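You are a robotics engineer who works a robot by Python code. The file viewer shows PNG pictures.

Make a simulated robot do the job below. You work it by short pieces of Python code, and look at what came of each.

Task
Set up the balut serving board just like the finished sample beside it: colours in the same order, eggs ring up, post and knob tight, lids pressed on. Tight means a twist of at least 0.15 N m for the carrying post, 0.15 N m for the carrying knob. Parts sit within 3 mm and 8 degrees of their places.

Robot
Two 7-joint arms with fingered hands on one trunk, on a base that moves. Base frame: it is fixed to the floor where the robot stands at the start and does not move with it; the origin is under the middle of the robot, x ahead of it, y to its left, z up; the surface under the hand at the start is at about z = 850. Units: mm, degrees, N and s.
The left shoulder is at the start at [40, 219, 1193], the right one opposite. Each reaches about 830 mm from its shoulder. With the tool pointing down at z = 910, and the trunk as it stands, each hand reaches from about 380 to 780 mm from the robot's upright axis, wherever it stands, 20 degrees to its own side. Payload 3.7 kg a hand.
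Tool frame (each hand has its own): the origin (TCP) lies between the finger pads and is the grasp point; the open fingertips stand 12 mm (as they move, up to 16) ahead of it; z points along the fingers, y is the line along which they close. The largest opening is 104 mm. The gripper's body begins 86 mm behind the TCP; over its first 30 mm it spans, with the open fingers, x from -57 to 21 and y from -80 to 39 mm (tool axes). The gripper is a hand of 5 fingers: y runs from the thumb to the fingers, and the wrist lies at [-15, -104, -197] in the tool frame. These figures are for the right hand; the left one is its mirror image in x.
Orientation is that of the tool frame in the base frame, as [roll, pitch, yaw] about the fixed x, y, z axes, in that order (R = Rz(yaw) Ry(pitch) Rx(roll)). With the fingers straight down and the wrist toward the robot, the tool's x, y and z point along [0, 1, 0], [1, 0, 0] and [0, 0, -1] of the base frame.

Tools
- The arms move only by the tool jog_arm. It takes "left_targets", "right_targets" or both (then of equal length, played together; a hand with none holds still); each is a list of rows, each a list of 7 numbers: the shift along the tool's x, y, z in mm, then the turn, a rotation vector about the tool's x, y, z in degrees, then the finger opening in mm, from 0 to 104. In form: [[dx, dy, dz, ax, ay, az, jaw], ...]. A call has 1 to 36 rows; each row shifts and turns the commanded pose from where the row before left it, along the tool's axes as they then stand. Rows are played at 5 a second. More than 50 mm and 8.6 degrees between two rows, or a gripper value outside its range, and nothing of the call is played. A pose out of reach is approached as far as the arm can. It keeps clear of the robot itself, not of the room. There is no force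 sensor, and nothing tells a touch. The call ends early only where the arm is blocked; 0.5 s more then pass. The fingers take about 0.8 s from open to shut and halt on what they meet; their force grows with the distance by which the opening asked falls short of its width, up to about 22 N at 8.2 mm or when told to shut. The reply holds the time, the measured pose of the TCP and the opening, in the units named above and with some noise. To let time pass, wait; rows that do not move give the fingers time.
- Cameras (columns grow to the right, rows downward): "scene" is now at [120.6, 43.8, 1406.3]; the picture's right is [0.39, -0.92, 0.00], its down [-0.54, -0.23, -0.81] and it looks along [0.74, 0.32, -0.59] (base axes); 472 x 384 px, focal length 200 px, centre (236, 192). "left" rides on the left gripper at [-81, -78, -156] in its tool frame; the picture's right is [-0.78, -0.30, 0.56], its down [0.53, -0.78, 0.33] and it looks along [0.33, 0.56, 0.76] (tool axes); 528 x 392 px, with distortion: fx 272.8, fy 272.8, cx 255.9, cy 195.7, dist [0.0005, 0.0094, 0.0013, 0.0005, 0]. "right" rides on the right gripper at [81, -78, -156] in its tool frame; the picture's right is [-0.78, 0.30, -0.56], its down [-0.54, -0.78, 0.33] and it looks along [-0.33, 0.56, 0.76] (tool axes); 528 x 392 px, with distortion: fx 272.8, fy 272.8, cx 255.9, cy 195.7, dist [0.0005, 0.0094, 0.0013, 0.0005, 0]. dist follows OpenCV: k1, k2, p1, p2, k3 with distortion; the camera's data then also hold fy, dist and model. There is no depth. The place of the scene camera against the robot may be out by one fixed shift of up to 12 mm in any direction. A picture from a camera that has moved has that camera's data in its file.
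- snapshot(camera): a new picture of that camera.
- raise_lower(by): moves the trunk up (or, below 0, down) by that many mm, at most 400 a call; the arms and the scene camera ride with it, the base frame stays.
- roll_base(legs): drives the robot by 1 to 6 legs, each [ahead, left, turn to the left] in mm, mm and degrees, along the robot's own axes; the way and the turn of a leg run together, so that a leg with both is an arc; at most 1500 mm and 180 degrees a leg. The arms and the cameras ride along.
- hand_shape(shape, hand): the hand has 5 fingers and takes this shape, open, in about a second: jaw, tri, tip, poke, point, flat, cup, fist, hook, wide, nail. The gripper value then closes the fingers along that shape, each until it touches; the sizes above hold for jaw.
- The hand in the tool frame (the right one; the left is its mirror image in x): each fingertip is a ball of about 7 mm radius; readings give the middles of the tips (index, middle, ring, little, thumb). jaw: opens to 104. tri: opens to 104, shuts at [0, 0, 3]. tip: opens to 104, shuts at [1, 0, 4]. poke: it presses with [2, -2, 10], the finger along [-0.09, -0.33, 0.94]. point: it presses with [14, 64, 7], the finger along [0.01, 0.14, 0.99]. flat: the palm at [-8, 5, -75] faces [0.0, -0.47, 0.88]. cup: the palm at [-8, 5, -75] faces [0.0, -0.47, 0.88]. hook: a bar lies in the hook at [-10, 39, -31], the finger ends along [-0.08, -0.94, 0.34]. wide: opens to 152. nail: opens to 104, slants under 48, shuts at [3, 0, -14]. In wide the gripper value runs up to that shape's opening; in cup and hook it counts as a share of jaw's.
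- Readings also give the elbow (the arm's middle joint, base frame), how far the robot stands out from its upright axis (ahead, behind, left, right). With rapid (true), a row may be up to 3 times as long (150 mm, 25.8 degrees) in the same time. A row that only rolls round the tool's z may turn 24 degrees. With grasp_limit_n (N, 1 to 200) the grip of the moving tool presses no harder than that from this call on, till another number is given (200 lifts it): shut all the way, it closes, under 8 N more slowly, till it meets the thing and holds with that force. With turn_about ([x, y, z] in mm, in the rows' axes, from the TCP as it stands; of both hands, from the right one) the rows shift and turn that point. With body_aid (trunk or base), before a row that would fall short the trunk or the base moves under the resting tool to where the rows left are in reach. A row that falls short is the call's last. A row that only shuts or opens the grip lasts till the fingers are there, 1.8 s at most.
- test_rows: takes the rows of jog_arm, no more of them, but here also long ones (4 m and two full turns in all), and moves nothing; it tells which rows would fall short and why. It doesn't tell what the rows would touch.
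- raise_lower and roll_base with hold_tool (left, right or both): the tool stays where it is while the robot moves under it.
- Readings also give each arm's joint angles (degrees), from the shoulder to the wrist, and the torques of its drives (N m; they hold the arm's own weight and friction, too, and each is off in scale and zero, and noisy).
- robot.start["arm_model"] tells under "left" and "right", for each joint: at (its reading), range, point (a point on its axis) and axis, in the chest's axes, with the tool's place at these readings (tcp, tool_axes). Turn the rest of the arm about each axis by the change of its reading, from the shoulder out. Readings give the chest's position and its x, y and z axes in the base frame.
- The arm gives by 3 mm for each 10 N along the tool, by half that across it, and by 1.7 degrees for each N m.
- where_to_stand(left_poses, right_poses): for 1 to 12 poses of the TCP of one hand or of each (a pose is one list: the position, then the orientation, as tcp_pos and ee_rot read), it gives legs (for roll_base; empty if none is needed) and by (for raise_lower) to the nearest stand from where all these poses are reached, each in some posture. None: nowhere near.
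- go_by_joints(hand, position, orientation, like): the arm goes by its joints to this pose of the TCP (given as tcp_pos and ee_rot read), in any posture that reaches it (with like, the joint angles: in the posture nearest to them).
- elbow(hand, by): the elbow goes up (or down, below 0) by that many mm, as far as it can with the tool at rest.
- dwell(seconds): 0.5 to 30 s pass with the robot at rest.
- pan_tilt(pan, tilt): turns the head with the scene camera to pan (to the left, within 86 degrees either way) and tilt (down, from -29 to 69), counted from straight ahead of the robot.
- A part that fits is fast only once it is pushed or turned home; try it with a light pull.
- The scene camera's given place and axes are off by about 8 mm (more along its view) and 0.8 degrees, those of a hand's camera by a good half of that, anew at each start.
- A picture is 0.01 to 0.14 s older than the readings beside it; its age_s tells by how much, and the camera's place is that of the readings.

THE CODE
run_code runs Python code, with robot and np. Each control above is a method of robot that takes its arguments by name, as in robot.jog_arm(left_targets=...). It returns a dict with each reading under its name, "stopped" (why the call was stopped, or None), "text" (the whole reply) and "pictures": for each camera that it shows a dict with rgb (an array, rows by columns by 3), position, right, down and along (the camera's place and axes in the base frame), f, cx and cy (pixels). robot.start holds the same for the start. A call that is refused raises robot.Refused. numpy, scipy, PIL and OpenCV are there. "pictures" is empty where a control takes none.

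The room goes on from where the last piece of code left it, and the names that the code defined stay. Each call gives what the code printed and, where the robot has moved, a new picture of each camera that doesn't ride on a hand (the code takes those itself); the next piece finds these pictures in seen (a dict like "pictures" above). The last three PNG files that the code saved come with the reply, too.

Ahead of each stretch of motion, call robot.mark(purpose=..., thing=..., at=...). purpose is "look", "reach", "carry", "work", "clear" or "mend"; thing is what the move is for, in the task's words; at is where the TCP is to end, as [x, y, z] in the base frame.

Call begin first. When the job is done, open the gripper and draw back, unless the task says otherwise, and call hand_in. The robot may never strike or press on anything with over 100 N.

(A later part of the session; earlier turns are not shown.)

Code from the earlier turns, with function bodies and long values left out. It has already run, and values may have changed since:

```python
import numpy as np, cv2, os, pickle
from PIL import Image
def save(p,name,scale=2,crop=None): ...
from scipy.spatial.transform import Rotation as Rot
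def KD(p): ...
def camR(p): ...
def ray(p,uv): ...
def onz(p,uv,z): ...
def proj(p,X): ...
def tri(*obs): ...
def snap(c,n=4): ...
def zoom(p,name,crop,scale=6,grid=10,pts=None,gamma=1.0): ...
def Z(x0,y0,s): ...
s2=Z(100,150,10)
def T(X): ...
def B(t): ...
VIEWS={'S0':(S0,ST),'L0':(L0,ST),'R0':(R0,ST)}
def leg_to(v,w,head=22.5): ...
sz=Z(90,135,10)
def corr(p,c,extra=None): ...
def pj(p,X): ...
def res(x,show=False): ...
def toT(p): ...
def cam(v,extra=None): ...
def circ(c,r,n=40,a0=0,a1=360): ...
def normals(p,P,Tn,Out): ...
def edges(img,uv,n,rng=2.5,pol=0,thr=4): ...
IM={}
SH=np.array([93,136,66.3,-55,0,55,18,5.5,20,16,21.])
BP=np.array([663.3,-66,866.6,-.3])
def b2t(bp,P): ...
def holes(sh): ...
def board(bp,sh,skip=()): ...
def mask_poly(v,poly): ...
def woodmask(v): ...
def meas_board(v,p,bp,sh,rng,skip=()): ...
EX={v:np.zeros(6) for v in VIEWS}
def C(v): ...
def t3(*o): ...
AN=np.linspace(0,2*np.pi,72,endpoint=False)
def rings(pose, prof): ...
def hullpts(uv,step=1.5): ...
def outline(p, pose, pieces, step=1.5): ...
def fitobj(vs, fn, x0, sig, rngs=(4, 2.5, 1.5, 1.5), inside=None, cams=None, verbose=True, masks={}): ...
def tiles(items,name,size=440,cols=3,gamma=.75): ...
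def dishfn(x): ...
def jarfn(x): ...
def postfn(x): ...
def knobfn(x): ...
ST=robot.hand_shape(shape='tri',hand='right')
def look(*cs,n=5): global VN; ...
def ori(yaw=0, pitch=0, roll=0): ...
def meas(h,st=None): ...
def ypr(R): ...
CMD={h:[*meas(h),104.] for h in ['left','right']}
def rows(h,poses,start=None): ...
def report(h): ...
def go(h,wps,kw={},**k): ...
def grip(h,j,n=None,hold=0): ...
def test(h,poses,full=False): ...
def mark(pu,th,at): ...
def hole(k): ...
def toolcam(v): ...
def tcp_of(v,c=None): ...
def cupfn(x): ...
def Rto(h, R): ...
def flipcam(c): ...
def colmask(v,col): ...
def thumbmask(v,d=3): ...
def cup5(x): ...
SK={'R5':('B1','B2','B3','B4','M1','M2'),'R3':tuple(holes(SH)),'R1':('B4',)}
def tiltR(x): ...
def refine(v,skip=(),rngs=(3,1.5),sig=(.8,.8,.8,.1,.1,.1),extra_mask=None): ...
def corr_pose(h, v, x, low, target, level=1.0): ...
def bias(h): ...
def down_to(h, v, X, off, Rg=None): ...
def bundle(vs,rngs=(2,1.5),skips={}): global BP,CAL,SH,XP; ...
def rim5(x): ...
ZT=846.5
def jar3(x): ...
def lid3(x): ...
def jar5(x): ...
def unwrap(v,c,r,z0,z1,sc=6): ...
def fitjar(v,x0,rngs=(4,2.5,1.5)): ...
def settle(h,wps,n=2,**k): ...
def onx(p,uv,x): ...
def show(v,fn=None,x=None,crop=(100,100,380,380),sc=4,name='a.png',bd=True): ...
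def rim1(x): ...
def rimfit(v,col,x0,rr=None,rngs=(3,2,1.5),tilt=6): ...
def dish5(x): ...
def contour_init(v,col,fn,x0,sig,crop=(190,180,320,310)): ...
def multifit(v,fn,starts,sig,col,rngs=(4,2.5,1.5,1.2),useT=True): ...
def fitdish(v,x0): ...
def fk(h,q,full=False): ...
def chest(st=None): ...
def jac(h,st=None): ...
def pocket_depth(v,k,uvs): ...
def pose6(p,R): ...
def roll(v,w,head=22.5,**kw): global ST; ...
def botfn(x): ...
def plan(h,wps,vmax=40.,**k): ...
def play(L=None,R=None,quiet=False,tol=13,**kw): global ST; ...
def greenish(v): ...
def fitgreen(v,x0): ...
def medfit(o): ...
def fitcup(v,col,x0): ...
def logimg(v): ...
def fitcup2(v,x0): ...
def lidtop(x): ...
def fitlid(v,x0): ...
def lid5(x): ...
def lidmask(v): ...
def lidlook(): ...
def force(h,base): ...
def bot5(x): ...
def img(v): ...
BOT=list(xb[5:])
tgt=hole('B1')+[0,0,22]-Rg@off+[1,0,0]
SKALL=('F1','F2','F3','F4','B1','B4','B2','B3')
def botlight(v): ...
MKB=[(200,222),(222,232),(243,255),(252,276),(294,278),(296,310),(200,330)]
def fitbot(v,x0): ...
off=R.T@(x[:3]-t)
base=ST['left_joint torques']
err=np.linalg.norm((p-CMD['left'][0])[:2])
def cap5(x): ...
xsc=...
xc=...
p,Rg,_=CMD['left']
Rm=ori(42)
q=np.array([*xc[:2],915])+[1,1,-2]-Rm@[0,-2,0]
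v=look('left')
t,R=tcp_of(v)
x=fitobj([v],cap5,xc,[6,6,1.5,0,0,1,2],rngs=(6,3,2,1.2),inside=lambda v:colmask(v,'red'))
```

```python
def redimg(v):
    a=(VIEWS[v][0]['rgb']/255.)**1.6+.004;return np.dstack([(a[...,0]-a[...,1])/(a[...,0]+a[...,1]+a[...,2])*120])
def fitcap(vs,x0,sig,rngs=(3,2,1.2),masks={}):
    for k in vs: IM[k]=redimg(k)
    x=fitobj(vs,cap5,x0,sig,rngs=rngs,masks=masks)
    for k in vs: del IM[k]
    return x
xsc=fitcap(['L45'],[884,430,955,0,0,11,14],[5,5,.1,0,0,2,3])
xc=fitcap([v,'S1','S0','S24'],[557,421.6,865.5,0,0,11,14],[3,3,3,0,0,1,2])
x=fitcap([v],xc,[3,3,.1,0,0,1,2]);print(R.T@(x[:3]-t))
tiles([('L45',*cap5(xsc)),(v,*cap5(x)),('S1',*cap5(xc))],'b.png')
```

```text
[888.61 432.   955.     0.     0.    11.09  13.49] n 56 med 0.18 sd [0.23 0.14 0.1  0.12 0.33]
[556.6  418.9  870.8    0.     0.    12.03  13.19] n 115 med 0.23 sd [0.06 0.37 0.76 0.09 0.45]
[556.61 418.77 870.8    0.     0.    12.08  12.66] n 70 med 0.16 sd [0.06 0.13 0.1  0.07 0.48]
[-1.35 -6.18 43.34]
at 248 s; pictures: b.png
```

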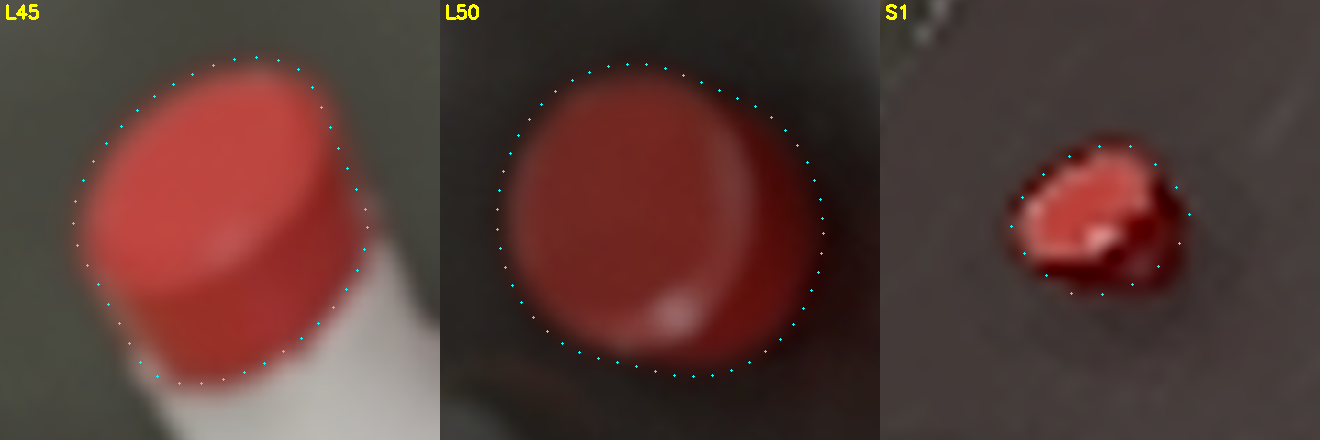

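```python
uvL=pj(C(v),np.array([556.68,421.63,865.17]))[0]
def cen(v,uv,r=5):
    a=VIEWS[v][0]['rgb'].astype(float);u0,v0=np.round(uv).astype(int);y,x_=np.mgrid[v0-r:v0+r+1,u0-r:u0+r+1];x_=np.clip(x_,0,471);R_=a[y,x_,0];w=np.clip((R_-105)/60,0,1)*(R_>1.4*a[y,x_,1]);return np.array([(w*x_).sum(),(w*y).sum()])/w.sum()
a1=cen('S1',sz(60,1094));a0=cen('S0',s2(150,936));print(uvL,a1,a0)
print(t3((v,uvL),('S1',a1)),t3((v,uvL),('S0',a0)))
zoom(VIEWS[v][0],'a.png',(275,240,325,290),16,gamma=.5)
zoom(VIEWS['S1'][0],'b.png',(85,232,110,257),28,gamma=.6,pts=pj(C('S1'),np.vstack([circ([556.7,421.6,865.5],10.9)[0],circ([556.7,421.6,ZT],8)[0]])))
```

```text
[296.18 261.94] [ 95.23 244.21] [114.41 243.47]
(array([556.65, 420.15, 868.12]), [0.1, 0.1]) (array([556.78, 419.32, 868.86]), [0.4, 0.4])
at 248 s; pictures: a.png, b.png
```

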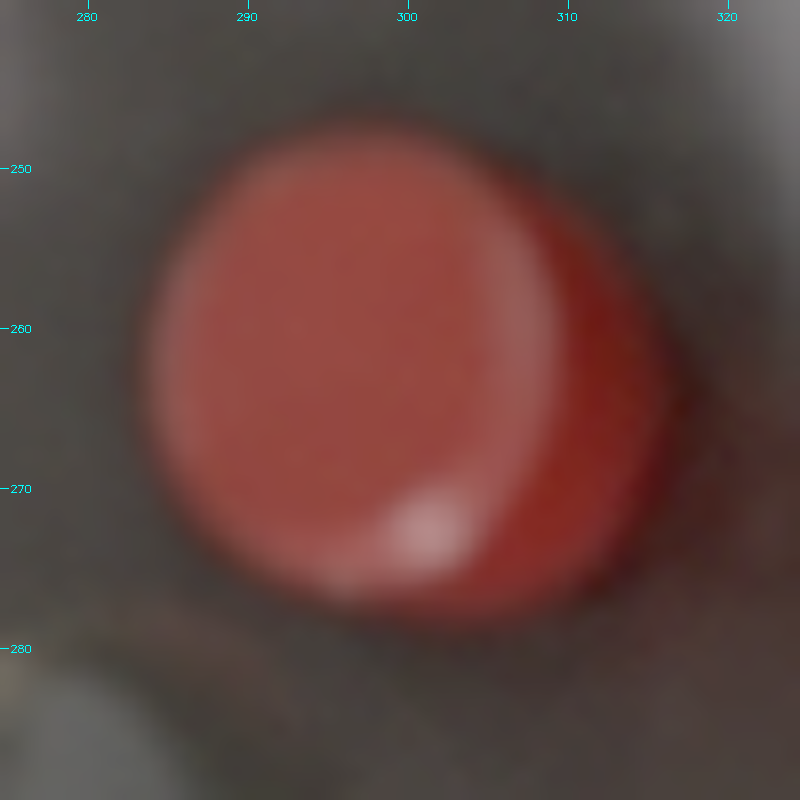

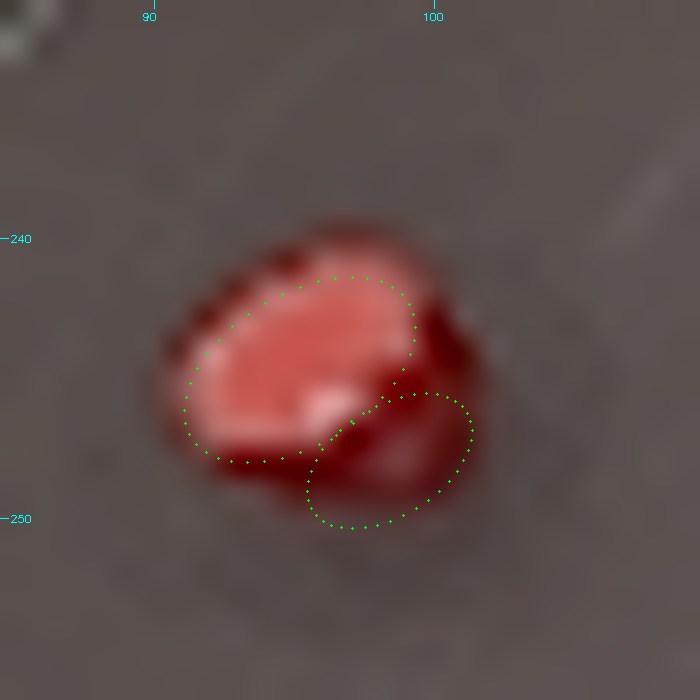

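```python
XC=np.array([556.68,419.9,868.3])
p=down_to('left',v,XC,[0,-2,1.5])
go('left',[(p+[0,0,22],None,42),(p,None,40,12)])
grip('left',0,6)
v=look('left');t,R=tcp_of(v);print(R.T@(XC-t))
CAP=[11.1,14]
show(v,cap5,[*XC,0,0]+CAP,(225,205,305,285),11,bd=False)
```

```text
5 rows, t 249.0 trunk [-430.0, 42.0]
left meas [556.21 419.59 872.9 ] [42.1 -0.4 -0.1] cmd [559.26 422.01 868.69] [42. -0.  0.] open 39.5 J [29.3, 99.8, -62.0, 89.3, 63.7, -30.9, 58.7]
1 rows, t 250.5 trunk [-423.0, 48.0]
left meas [556.58 419.43 873.  ] [42.1 -0.4 -0.1] cmd [559.26 422.01 868.69] [42. -0.  0.] open 13.9 J [29.3, 99.8, -61.9, 89.3, 63.7, -31.0, 58.7]
tips [[-8.9, 13.3, 4.0], [8.9, 13.1, 3.6], [25.5, -6.9, -57.2], [36.0, -8.1, -63.4], [0.3, -17.2, 3.5]]
[ 0.07 -0.36  3.57]
at 251 s; pictures: scene, a.png
```

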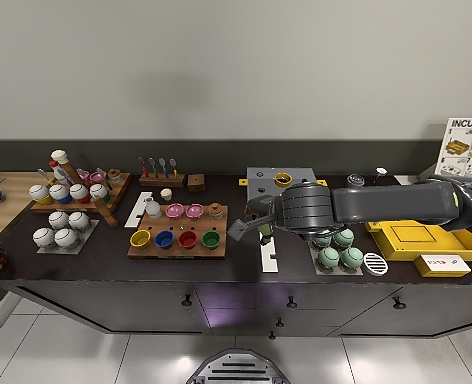

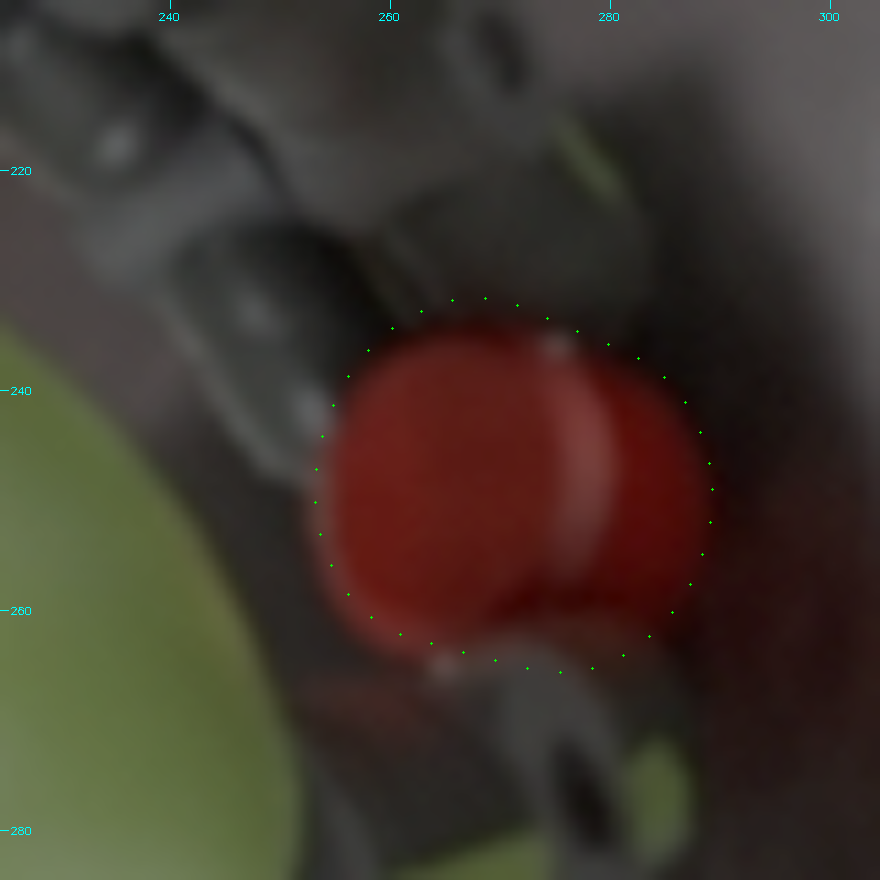

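```python
off=np.array([0.2,-2,3.6]);Rg=ori(0,.2,.3);BT=hole('B1')+[0,0,70.3]
tgt=BT+[0,0,44]-Rg@off+[1.5,1,-3]
mark('carry','red bottle cap',tgt-[0,0,30])
p=CMD['left'][0]
settle('left',[(p+[0,0,150],None,0),(tgt+[-15,15,35],Rg,0),(tgt,None,0,18)])
vs=look('scene','left');v=vs[1];SK[v]=SKALL;refine(v,SK[v]);t,R=tcp_of(v)
def rimB(x): return x[:5],[([(BOT[2],0),(BOT[2],-.01)],True),([(BOT[5],0),(BOT[5],-.01)],True)]
zoom(VIEWS[v][0],'a.png',(225,205,335,305),10,gamma=.6,pts=np.vstack([a for a,_ in outline(C(v),*cap5([*(t+R@off),0,0]+CAP),2)]+[a for a,_ in outline(C(v),*rimB([*BT,0,0]),2)]))
print(t+R@off-BT)
```

```text
22 rows, t 255.1 trunk [-430.0, 42.0]
left meas [720.1   31.85 989.7 ] [-0.   0.2  0.1] cmd [722.04  33.63 985.73] [-0.   0.2  0.3] open 12.7 J [50.1, 51.5, -38.1, 109.8, 47.4, -85.9, 39.1]
L52 board pts 70 med 0.06 [ 0.16 -0.97 -0.35 -0.08 -0.01  0.01]
[ 0.68 -0.7  44.85]
at 255 s; pictures: scene, a.png
```

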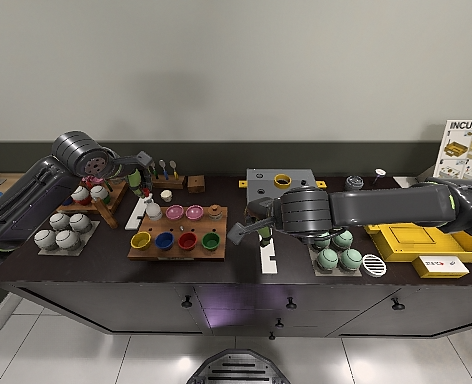

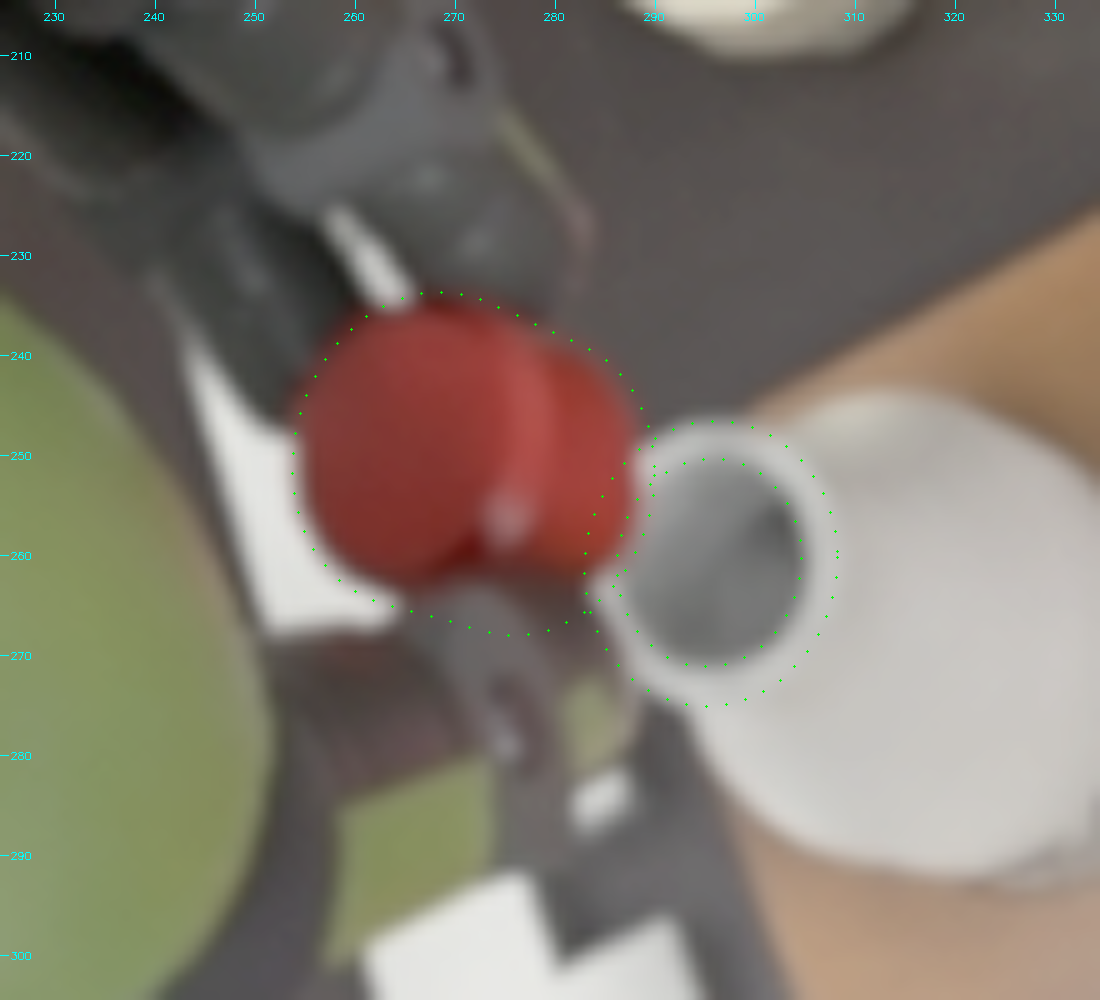

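```python
def cap6(x): return x[:5],[([(x[5],0),(x[5],-.01)],True),([(x[5],0),(x[5],-x[6])],False)]
def cap7(x): return x[:5],[([(x[5],0),(x[5],-x[6])],True),([(x[5]-.1,0),(x[5]-.1,-.01)],True)]
def capmask(v): return mask_poly(v,[(263,300),(264,263.5),(270,261.5),(284,261.5),(290,263),(290,300)])
def linimg(v): return (VIEWS[v][0]['rgb']/255.)**2.0*255*4
res_={}
for k,sig in (('L50',[3,3,.01,.01,.01,1,2]),('L51',[3,3,1,3,3,0,0]),('L52',[3,3,1,3,3,0,0])):
    IM[k]=linimg(k);tt,RR=tcp_of(k)
    x0=[*XC,0,0,*CAP] if k=='L50' else [*(tt+RR@[0.2,-1.5,3.6]),0,0,*CAP]
    xx=fitobj([k],cap7,x0,sig,rngs=(2,1.5,1.2),masks={k:capmask(k)} if k!='L50' else {});res_[k]=xx;print(k,RR.T@(xx[:3]-tt),'plug tip in tool',RR.T@(xx[:3]+tiltR(xx)@[0,0,-21.8]-tt));del IM[k]
    if k=='L50': CAP=list(xx[5:7])
tiles([(k,*cap7(res_[k])) for k in res_],'a.png')
xm=fitobj([v],rimB,[*BT,0,0],[2,2,.7,0,0],rngs=(1.5,1.2),masks={v:mask_poly(v,[(250,230),(291,230),(291,266),(250,266)])});print(xm[:3]-BT)
```

```text
[556.66 419.66 868.3    0.     0.    10.91  11.59] n 111 med 0.13 sd [0.05 0.05 0.01 0.01 0.01]
L50 [-0.71 -5.53 45.83] plug tip in tool [-0.66 -5.37 67.63]
[555.45 418.31 869.38  -1.42   4.9   10.91  11.59] n 86 med 0.23 sd [0.07 0.35 0.54 0.59 0.77]
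L51 [-0.28 -2.35  2.51] plug tip in tool [ 0.58 -3.93 24.24]
[718.8   31.75 987.02   0.84   2.89  10.91  11.59] n 101 med 0.27 sd [0.25 0.26 0.53 0.52 0.74]
L52 [-0.19 -2.43  2.55] plug tip in tool [ 0.13 -3.65 24.32]
[718.15  32.39 940.85   0.     0.  ] n 69 med 0.22 sd [0.21 0.21 0.58]
[-0.4  -0.47 -0.28]
at 255 s; pictures: a.png
```

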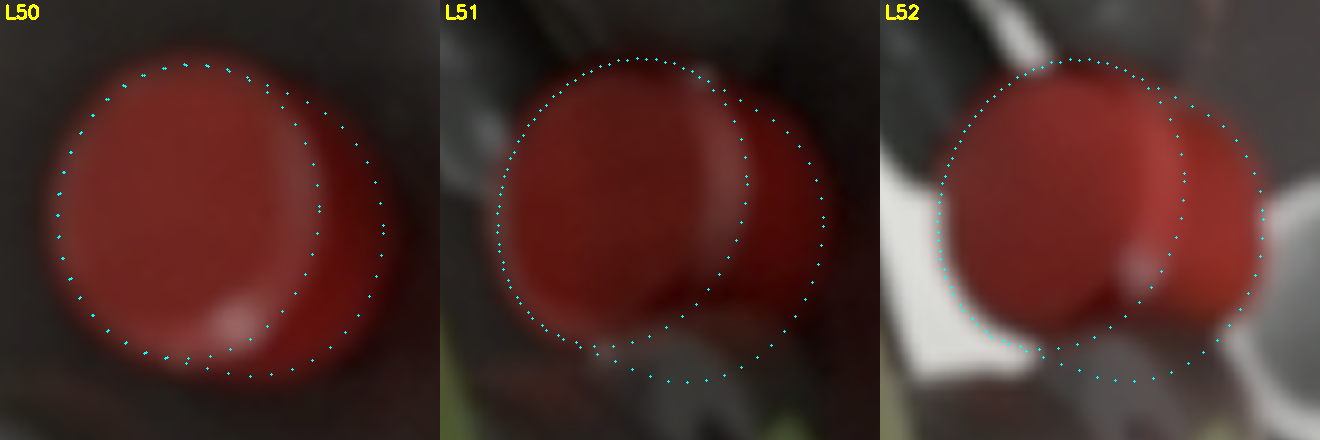

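```python
BT=BT+[-.3,-.3,0];plug=np.array([0,-3.0,24.3]);top=np.array([-.2,-2.4,2.5])
p=down_to('left',v,BT+[0,0,2.5],plug)
settle('left',[(p,None,0,10)],1)
def caplook():
    v=look('left');SK[v]=SKALL;refine(v,SK[v]);t,R=tcp_of(v);IM[v]=linimg(v)
    xx=fitobj([v],cap7,[*(t+R@top),0,0,*CAP],[2,2,2,3,3,0,0],rngs=(2,1.5,1.2),masks={v:capmask(v)});del IM[v]
    print('plug-mouth',t+R@plug-BT,'top-mouth',t+R@top-BT,'fit top',xx[:3]-BT,'in hand',R.T@(xx[:3]-t),ST['left_joint torques'],ST['left_opening'])
    zoom(VIEWS[v][0],'a.png',(235,215,335,305),8,gamma=.6,pts=np.vstack([a for a,_ in outline(C(v),*cap7(xx),2)]+[a for a,_ in outline(C(v),*rimB([*BT,0,0]),2)]));return v,t,R,xx
v,t,R,xx=caplook();base=np.mean([VIEWS[k][1]['left_joint torques'] for k in ['L52',v]],0)
e=t+R@plug-BT
if np.linalg.norm(e[:2])<1.8:
    p=down_to('left',v,BT,plug);mark('work','red bottle cap',p-[0,0,14])
    settle('left',[(p+[0,0,.8],None,0,4),(p-[0,0,10.5],None,0,4)],1)
    v,t,R,xx=caplook();print('F',force('left',base))
```

```text
4 rows, t 256.1 trunk [-430.0, 42.0]
left meas [722.47  31.3  968.3 ] [-0.   0.2  0.1] cmd [721.94  34.24 964.09] [-0.   0.2  0.3] open 13.1 J [47.6, 51.3, -38.9, 109.2, 45.4, -83.1, 39.4]
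L53 board pts 66 med 0.10 [-1.11 -1.05  0.87 -0.05  0.07 -0.01]
[720.19  30.46 966.3    0.88   4.76  10.91  11.59] n 95 med 0.23 sd [0.3  0.3  0.62 0.54 0.66]
plug-mouth [ 1.83 -1.27  2.46] top-mouth [ 2.33 -1.46 24.26] fit top [ 1.94 -2.09 25.17] in hand [-0.83 -2.79  1.59] [8.93, 5.56, 4.44, 2.3, -0.4, 0.85, -0.02] 13.1
at 256 s; pictures: scene, a.png
```

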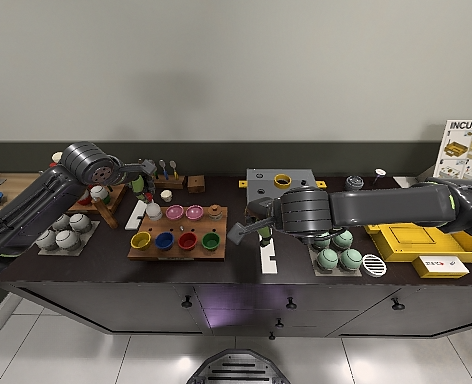

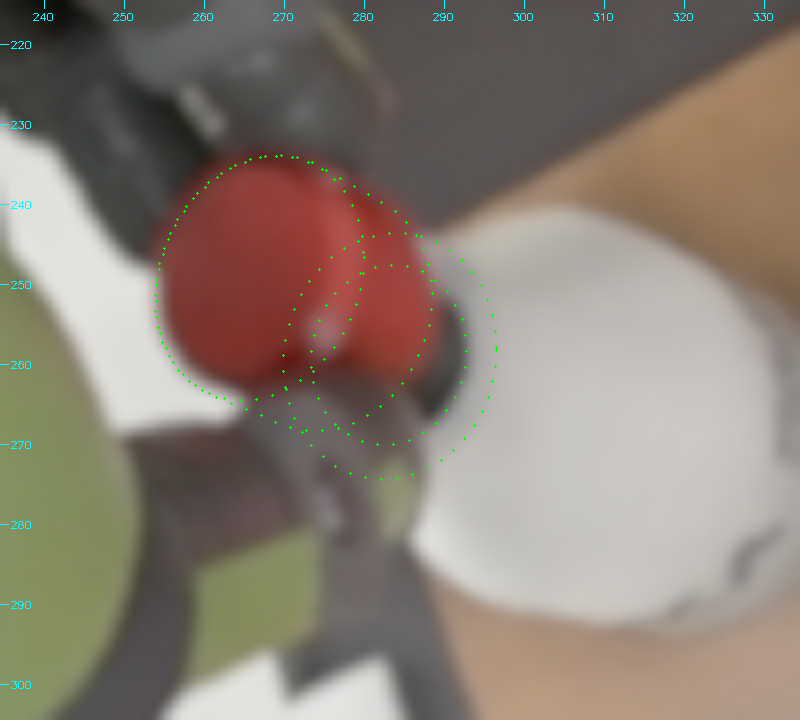

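```python
p=down_to('left',v,BT+[0,0,1.5],plug)
settle('left',[(p,None,0,5)],1)
v,t,R,xx=caplook()
e=t+R@plug-BT
if np.linalg.norm(e[:2])<1.5:
    p=down_to('left',v,BT,plug);mark('work','red bottle cap',p-[0,0,14])
    settle('left',[(p+[0,0,.5],None,0,4),(p-[0,0,10.5],None,0,4)],1)
    v,t,R,xx=caplook();print('F',force('left',base))
```

```text
2 rows, t 256.9 trunk [-430.0, 42.0]
left meas [719.09  34.11 968.9 ] [-0.   0.2  0.1] cmd [720.11  35.51 963.13] [-0.   0.2  0.3] open 13.2 J [47.2, 51.9, -38.6, 109.7, 45.7, -82.9, 39.5]
L54 board pts 66 med 0.09 [-0.89 -0.45 -0.41 -0.03  0.08 -0.03]
[717.35  32.2  967.06   0.49   4.96  10.91  11.59] n 95 med 0.23 sd [0.28 0.28 0.58 0.54 0.66]
plug-mouth [-0.74  0.77  2.67] top-mouth [-0.25  0.56 24.47] fit top [-0.9  -0.35 25.93] in hand [-1.11 -3.05  1.04] [8.91, 5.79, 4.49, 2.4, -0.45, 0.76, 0.02] 13.2
5 rows, t 258.1 trunk [-430.0, 42.0]
left meas [720.45  32.68 957.2 ] [ 0.1  0.5 -0. ] cmd [720.85  34.74 949.96] [-0.   0.2  0.3] open 13.7 J [45.7, 51.9, -38.9, 109.4, 44.6, -81.2, 39.6]
L55 board pts 63 med 0.10 [-0.03 -0.15  0.5  -0.02 -0.01 -0.01]
[717.67  31.88 956.15  -0.19   3.25  10.91  11.59] n 102 med 0.26 sd [0.3  0.3  0.62 0.55 0.64]
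plug-mouth [-0.59 -0.15 -7.77] top-mouth [-0.2  -0.36 14.03] fit top [-0.58 -0.67 15.02] in hand [-0.51 -2.78  1.51] [6.81, 6.16, 3.24, 0.96, -0.39, 0.2, -0.13] 13.7
F [-0.15 -1.63  4.64]
at 258 s; pictures: scene, a.png
```

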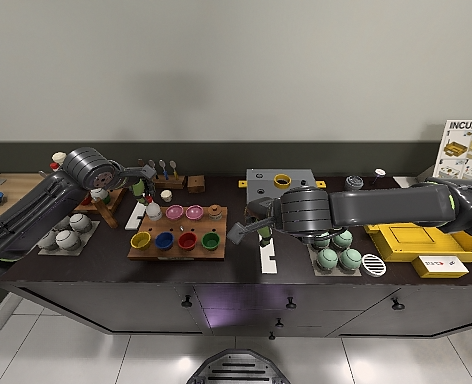

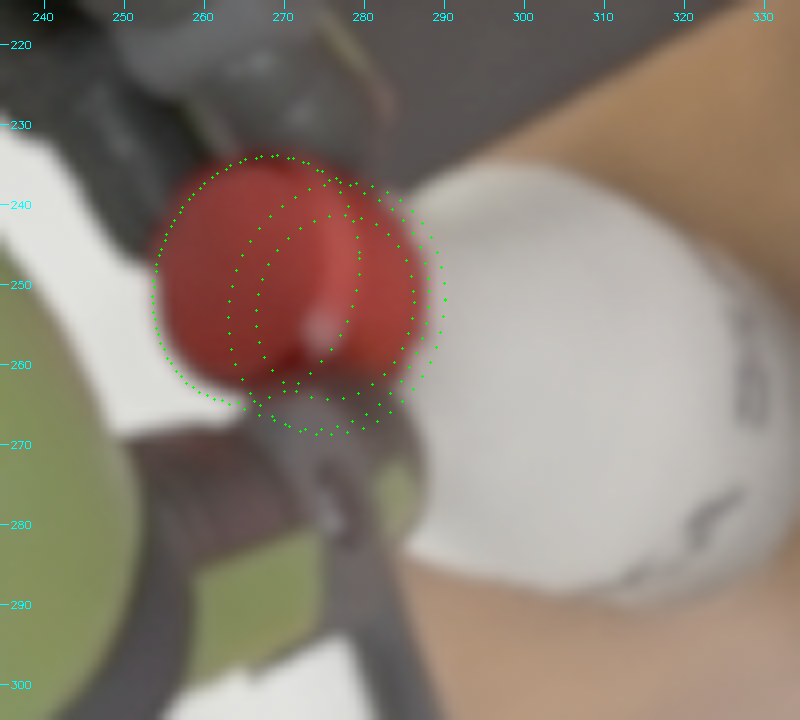

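```python
p=CMD['left'][0].copy()
settle('left',[(p-[0,0,6],None,0,2.5)],2,) if False else None
ps=plan('left',[(p-[0,0,6],None,0,2.5)]);play(L=[(p,CMD['left'][1],0)]+ps+[ps[-1]]*2,grasp_limit_n=12)
v1,t,R,xx=caplook();print('F',force('left',base))
settle('left',[(p+[0,0,6],None,0,5)],1)
v2,t,R,xx=caplook();print('F',force('left',base))
a=np.hstack([cv2.resize(VIEWS[k][0]['rgb'][215:305,240:350],None,fx=6,fy=6,interpolation=cv2.INTER_CUBIC) for k in [v1,v2]]);Image.fromarray((255*(a/255.)**.8).astype(np.uint8)).save('a.png')
```

```text
6 rows, t 259.4 trunk [-430.0, 42.0]
left meas [720.15  34.32 955.2 ] [ 0.1  0.8 -0.3] cmd [720.85  34.74 943.96] [-0.   0.2  0.3] open 12.6 J [45.5, 51.8, -38.8, 109.1, 44.4, -80.6, 39.4]
L56 board pts 64 med 0.08 [ 0.1  -1.24  0.21 -0.08 -0.01 -0.05]
[719.08  32.45 954.91   0.24   2.85  10.91  11.59] n 98 med 0.19 sd [0.34 0.34 0.69 0.6  0.7 ]
plug-mouth [ 0.27 -0.22 -8.64] top-mouth [ 0.59 -0.37 13.16] fit top [ 0.83 -0.1  13.78] in hand [ 0.06 -2.15  1.88] [4.77, 5.86, 1.12, -0.52, -0.17, -0.65, -0.15] 12.6
F [ 0.41 -2.7  10.6 ]
4 rows, t 260.5 trunk [-430.0, 42.0]
left meas [719.57  35.   959.2 ] [0.1 0.3 0. ] cmd [720.85  34.74 955.96] [-0.   0.2  0.3] open 11.2 J [45.9, 52.0, -38.7, 109.5, 45.0, -81.7, 39.5]
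L57 board pts 64 med 0.08 [-0.12 -0.86  0.29 -0.08 -0.    0.01]
[717.56  32.61 958.05  -1.62   3.09  10.91  11.59] n 95 med 0.26 sd [0.32 0.3  0.65 0.54 0.72]
plug-mouth [-0.43  1.34 -6.52] top-mouth [ 0.05  1.14 15.28] fit top [-0.69  0.06 16.93] in hand [-1.27 -3.14  0.85] [8.99, 7.12, 4.98, 2.96, -0.46, 0.72, 0.04] 11.2
F [ 1.24 -0.51 -1.94]
at 260 s; pictures: scene, a.png
```

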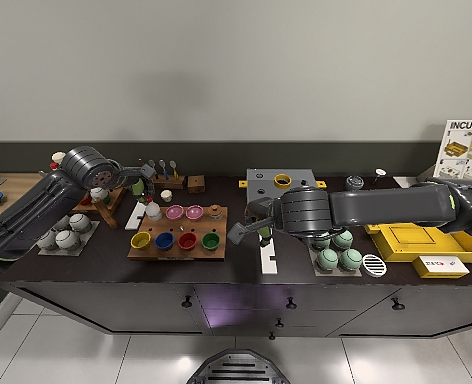

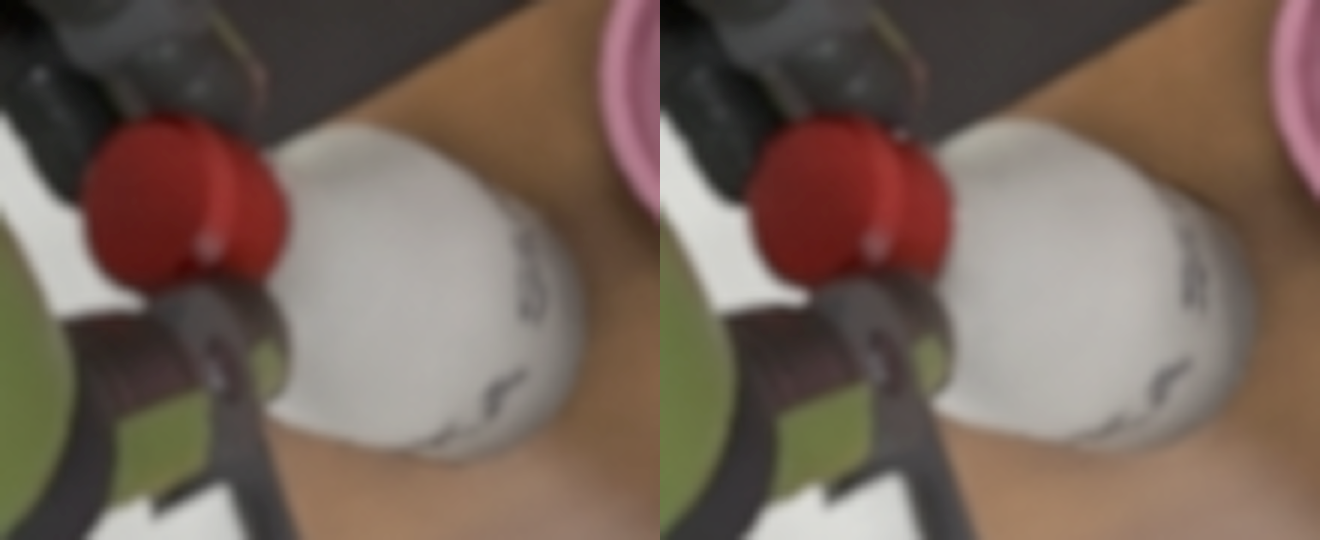

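```python
def rings(pose,prof):
    prof=np.array(prof,float)
    P=prof if prof.shape[1]==3 else np.stack([prof[:,0,None]*np.cos(AN),prof[:,0,None]*np.sin(AN),prof[:,1,None]+0*AN],-1).reshape(-1,3)
    if len(pose)>3: P=P@Rot.from_rotvec(np.radians([pose[3],pose[4],0])).as_matrix().T
    return P+pose[:3]
def poly(r,zs,yaw,n=6):
    a=np.radians(yaw+np.arange(n)*360/n);r=np.broadcast_to(r,len(zs));return np.vstack([np.c_[rr*np.cos(a),rr*np.sin(a),np.full(n,z)] for rr,z in zip(r,zs)])
def post6(x):  # origin: centre of the foot; x[5] yaw of a corner
    r,H,rs,hs=x[6:10];return x[:5],[(poly(r,[0,H],x[5]),False),([(rs,H),(rs,H+hs)],True)]
for k in ['L25','L45']: EX.setdefault(k,np.zeros(6))
o=[fitobj(['R5','R8','L1','L24'],post6,[697,170,ZT,0,0,a,13.3,121,4,12],[3,3,.3,0,0,30,2,4,1,3],rngs=(3,2,1.2)) for a in (0,20,40)]
xpo=o[0]
tiles([(k,*post6(xpo)) for k in ['R5','R8','L1']],'a.png',size=480)
def stud3(x): return x[:3],[([(x[3],0),(x[3],x[4])],True)]
xs=fitobj(['R18','R27','R31','R38','R9','L47'],stud3,[663.9,-65.7,BP[2],4,13],[3,3,.01,1,3],rngs=(2,1.5,1.2));print(b2t(BP,[[SH[4],0,0]])[0])
tiles([(k,*stud3(xs)) for k in ['R18','R27','R38']],'b.png',size=300)
```

```text
[697.49 170.58 846.24   0.     0.    11.47  13.   123.05   2.76  12.37] n 418 med 0.18 sd [0.07 0.03 0.25 0.39 0.02]
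[697.48 170.59 846.27   0.     0.    11.48  12.98 123.03   2.74  12.39] n 419 med 0.19 sd [0.07 0.03 0.25 0.41 0.02]
[696.09 170.3  846.12   0.     0.    37.14  13.08 124.31   3.36  11.57] n 426 med 0.19 sd [0.07 0.03 0.21 0.33 0.02]
[663.78 -65.83 870.83   2.9   13.31] n 127 med 0.21 sd [0.05 0.04 0.01 0.04 0.12]
[[661.83 -65.74 870.83]]
at 260 s; pictures: a.png, b.png
```

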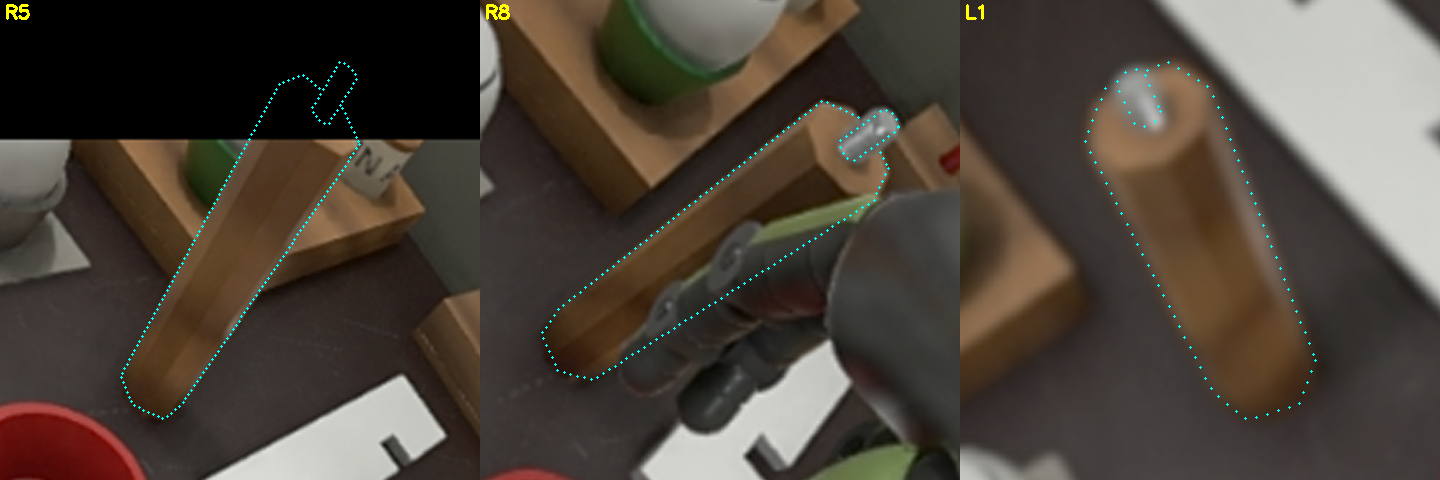

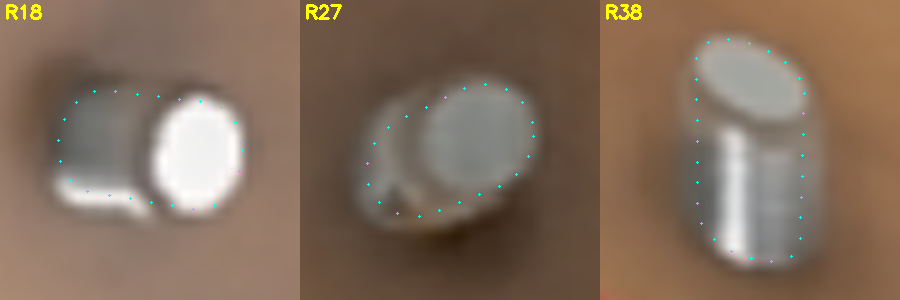

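```python
c=np.array([663,-65.7,995])
for a0 in (60,90,120):
    r=test('left',[([718,33,1060],ori(0)),(c+[0,0,40],ori(0))]+[(c,ori(a)) for a in np.arange(30,a0+1,30)])
r=test('left',[([718,33,1060],ori(0)),(c+[0,0,40],ori(0))]+[(c,ori(a)) for a in np.arange(-15,-200,-15)],full=True)
```

```text
left every row is in reach
left fingertips at the last pose, as now bent (base frame): [[648.0, 203.0, 993.0], [630.0, 205.0, 994.0], [612.0, 191.0, 1065.0], [600.0, 192.0, 1070.0], [636.0, 175.0, 996.0]]
left every row is in reach
left fingertips at the last pose, as now bent (base frame): [[641.0, 206.0, 993.0], [624.0, 200.0, 994.0], [616.0, 179.0, 1065.0], [605.0, 173.0, 1070.0], [645.0, 177.0, 996.0]]
left every row is in reach
left fingertips at the last pose, as now bent (base frame): [[633.0, 206.0, 993.0], [622.0, 192.0, 995.0], [625.0, 170.0, 1065.0], [619.0, 160.0, 1070.0], [651.0, 182.0, 996.0]]
left every row is in reach
left fingertips at the last pose, as now bent (base frame): [[624.0, 199.0, 993.0], [626.0, 181.0, 995.0], [644.0, 168.0, 1065.0], [647.0, 156.0, 1070.0], [654.0, 195.0, 995.0]]
at 260 s; pictures: scene
```

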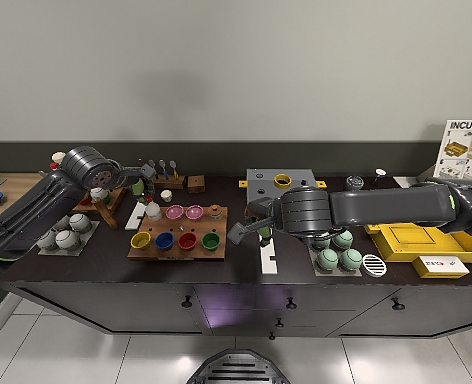

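```python
p=CMD['left'][0].copy()
go('left',[(p-[0,0,5],None,0,4)])
mark('clear','red bottle cap',p+[0,0,50])
grip('left',42)
mark('reach','carrying post',[697.5,170.6,963])
Rm=ori(41.5);q=np.array([697.5,170.6,1016])+[1.5,1.5,-3]-Rm@[0,-2,0]
settle('left',[(p+[0,0,62],None,46),(q+[0,0,6],Rm,50),(q,None,50)],1)
vs=look('scene','left','right');v=vs[1];SK[v]=SKALL;refine(v,SK[v]);t,R=tcp_of(v)
x=fitobj([v],post6,[*xpo[:8],3.8,12.4],[3,3,.3,0,0,3,0,0,0,0],rngs=(3,2,1.2),masks={v:thumbmask(v)});print(t,ypr(R),R.T@(x[:3]+[0,0,123]-t))
show(v,post6,x,(0,0,528,392),2.4)
```

```text
2 rows, t 261.2 trunk [-430.0, 42.0]
left meas [720.47  34.3  957.7 ] [ 0.1  0.5 -0. ] cmd [720.85  34.74 950.96] [-0.   0.2  0.3] open 11.7 J [45.7, 51.9, -38.8, 109.4, 44.6, -81.4, 39.6]
1 rows, t 262.7 trunk [-430.0, 42.0]
left meas [720.82  34.37 955.9 ] [0.1 0.3 0. ] cmd [720.85  34.74 950.96] [-0.   0.2  0.3] open 42.2 J [45.5, 51.9, -38.9, 109.4, 44.5, -81.2, 39.6]
tips [[-9.0, 27.7, 3.8], [9.0, 29.1, 3.0], [24.4, -6.3, -55.7], [37.4, -8.3, -63.2], [-0.3, -28.6, 2.9]]
12 rows, t 265.2 trunk [-430.0, 42.0]
left meas [ 700.53  174.83 1015.6 ] [41.8 -0.1  0. ] cmd [ 700.5   173.43 1013.  ] [41.5 -0.   0. ] open 47.9 J [50.5, 60.2, -33.6, 106.0, 40.2, -100.9, 63.9]
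L58 board pts 36 med 0.10 [ 0.55 -0.04  0.46 -0.   -0.05 -0.02]
[697.36 172.47 846.26   0.     0.    18.27  13.   123.05   3.8   12.4 ] n 107 med 0.16 sd [0.05 0.2  0.29 0.61]
[ 700.91  174.59 1014.29] [41.72 -0.13  0.01] [ 0.77 -3.96 45.05]
at 265 s; pictures: scene, a.png
```

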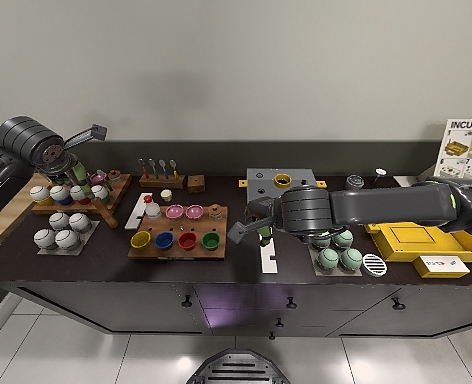

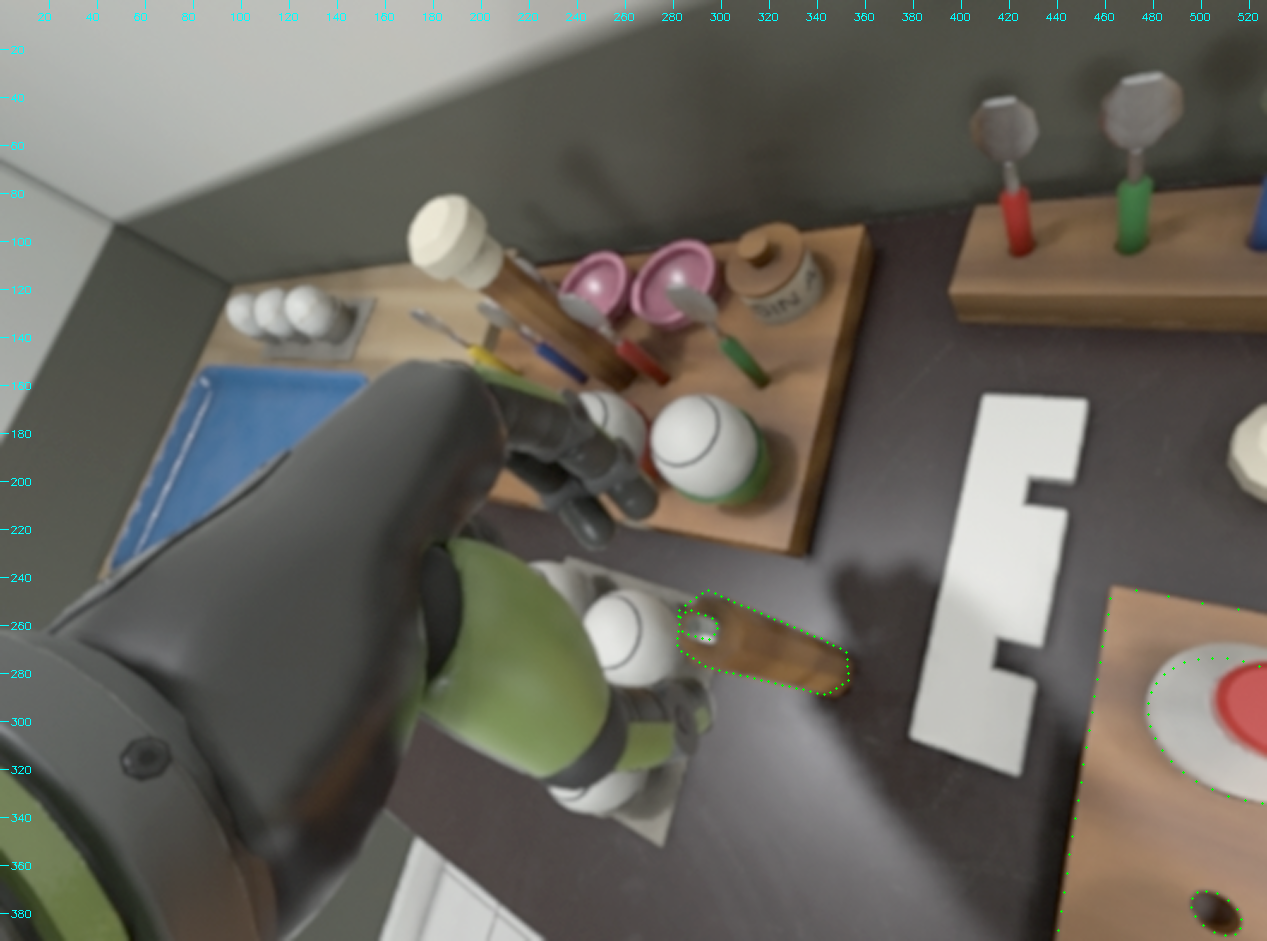

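```python
POST=[13,123,3.8,12.4]
p=down_to('left',v,x[:3]+[0,-.6,123],[0,-2.3,-8])
go('left',[(p+[0,0,28],Rto('left',ori(43)),48),(p,None,46,14)])
grip('left',0,7)
v=look('left');SK[v]=SKALL;refine(v,SK[v]);t,R=tcp_of(v)
MKP=[(200,222),(222,232),(243,255),(252,268),(262,266),(272,262),(290,266),(292,300),(200,330)]
x=fitobj([v],post6,[*(t+R@[0,-2.3,115]),0,0,14]+POST,[3,3,1,3,3,5,0,0,0,0],rngs=(3,2,1.2),masks={v:mask_poly(v,MKP)});print(R.T@(x[:3]-t),R.T@(x[:3]+tiltR(x)@[0,0,123]-t))
show(v,post6,x,(220,200,350,310),8,bd=False)
```

```text
5 rows, t 266.6 trunk [-430.0, 42.0]
left meas [697.99 172.09 962.1 ] [42.7 -0.2 -0.1] cmd [698.65 172.22 959.96] [42.7  0.1  0. ] open 46.1 J [43.1, 60.3, -34.7, 106.5, 36.6, -95.3, 68.4]
1 rows, t 268.1 trunk [-430.0, 42.0]
left meas [698.17 172.01 962.3 ] [42.6 -0.4  0. ] cmd [698.65 172.22 959.96] [42.7  0.1  0. ] open 16.1 J [43.2, 60.3, -34.7, 106.4, 36.7, -95.3, 68.3]
tips [[-8.6, 14.7, 4.2], [9.2, 15.3, 4.1], [25.1, -7.6, -57.1], [36.1, -7.7, -64.1], [0.3, -19.5, 2.4]]
L59 board pts 29 med 0.07 [ 0.29  0.1   0.61  0.   -0.02  0.05]
[697.73 169.52 846.4   -0.64  -0.32  20.41  13.   123.     3.8   12.4 ] n 107 med 0.23 sd [0.87 0.77 0.84 0.37 0.4 ]
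[ -0.83  -1.43 115.81] [ 0.66 -1.49 -7.18]
at 268 s; pictures: scene, a.png
```

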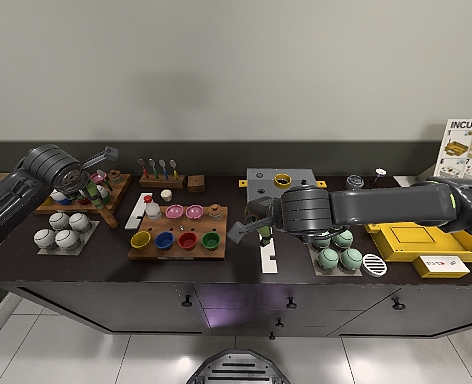

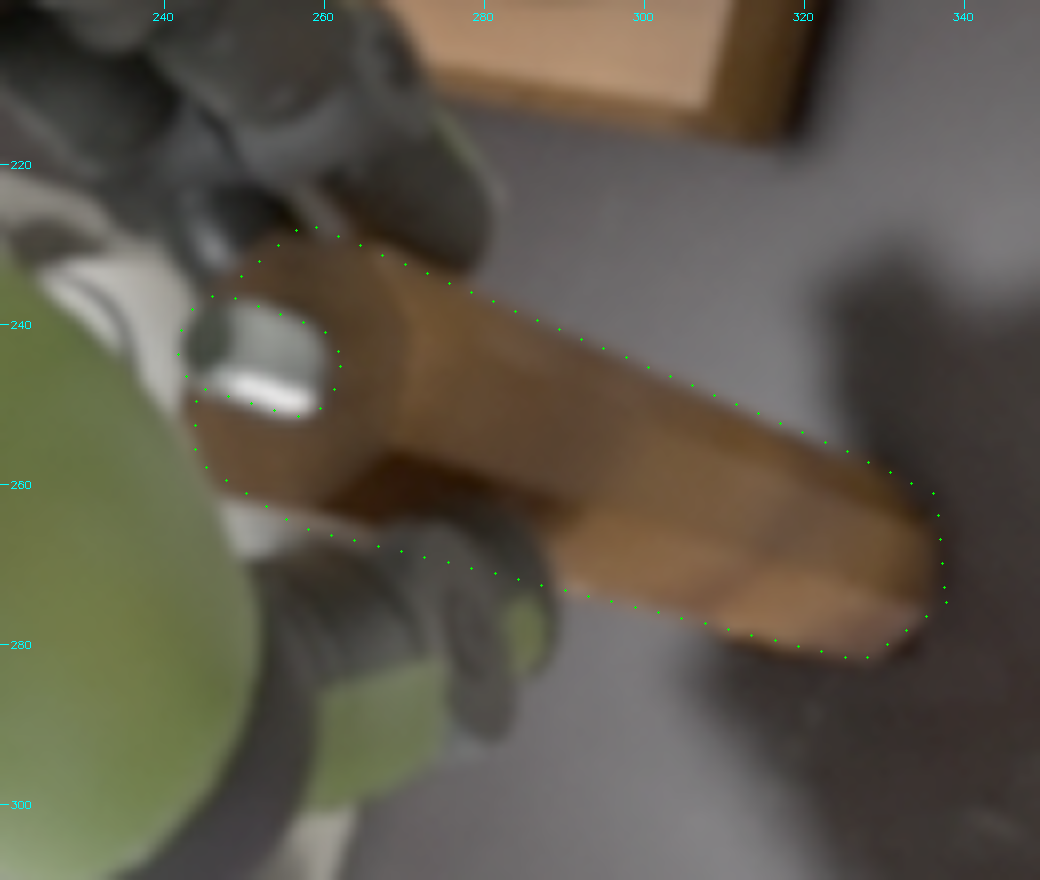

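```python
NP=6
def post6(x):
    r,H,rs,hs=x[6:10];return x[:5],[(poly(r,[0,H],x[5],NP),False),([(rs,H),(rs,H+hs)],True)]
for NP,a in ((6,12),(8,0),(8,15),(8,30)):
    fitobj(['R5','R8','L1','L24'],post6,[697.5,170.6,ZT,0,0,a,12.8,123,3.8,12.4],[3,3,.3,0,0,30,2,4,0,0],rngs=(2,1.2,1))
NP=6
STUD=np.array([663.85,-65.8,BP[2]]);off=np.array([-.4,-1.6,115.8]);Rg=ori(45,.1,0)
tgt=STUD+[0,0,30]-Rg@off+[0,.5,-2.5]
mark('carry','carrying post',tgt-[0,0,25])
p=CMD['left'][0]
settle('left',[(p+[-5,0,88],None,0),([655,40,1048],None,0,30),(tgt+[0,0,32],Rg,0,30),(tgt,None,0,14)])
vs=look('scene','left','right');print(vs)
for k in vs: SK[k]=SKALL;refine(k,SKALL)
t,R=tcp_of(vs[1]);x0=[*(t+R@off),0,0,20]+POST
show(vs[1],post6,x0,(180,130,480,392),4,'a.png');show(vs[2],post6,x0,(0,0,260,200),5,'b.png');show(vs[0],post6,x0,(120,150,240,270),8,'c.png')
```

```text
[697.51 170.57 846.37   0.     0.    11.57  13.   122.57   3.8   12.4 ] n 429 med 0.21 sd [0.06 0.03 0.26 0.35 0.02]
[695.93 170.29 846.39   0.     0.     6.96  13.06 123.05   3.8   12.4 ] n 407 med 0.19 sd [0.07 0.03 0.2  0.31 0.02]
[697.1  170.75 846.16   0.     0.    14.21  12.78 122.61   3.8   12.4 ] n 437 med 0.27 sd [0.09 0.03 0.23 0.49 0.02]
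[697.04 170.5  845.7    0.     0.    34.05  12.66 123.86   3.8   12.4 ] n 437 med 0.20 sd [0.07 0.03 0.23 0.83 0.03]
18 rows, t 272.4 trunk [-430.0, 42.0]
left meas [ 666.5   -63.06 1018.5 ] [45.  -0.2 -0.3] cmd [ 664.56  -64.03 1014.13] [45.   0.1  0. ] open 15.6 J [95.7, 37.8, -91.8, 115.5, 62.4, -108.4, 117.7]
['S60', 'L60', 'R60']
S60 board pts 123 med 0.19 [ 0.31  0.35 -0.4  -0.   -0.01  0.04]
L60 board pts 87 med 0.07 [ 1.24 -0.3  -0.08 -0.04 -0.11  0.05]
R60 board pts 91 med 0.08 [ 0.97  0.29 -0.07 -0.02 -0.06  0.05]
at 272 s; pictures: scene, a.png, b.png, c.png
```

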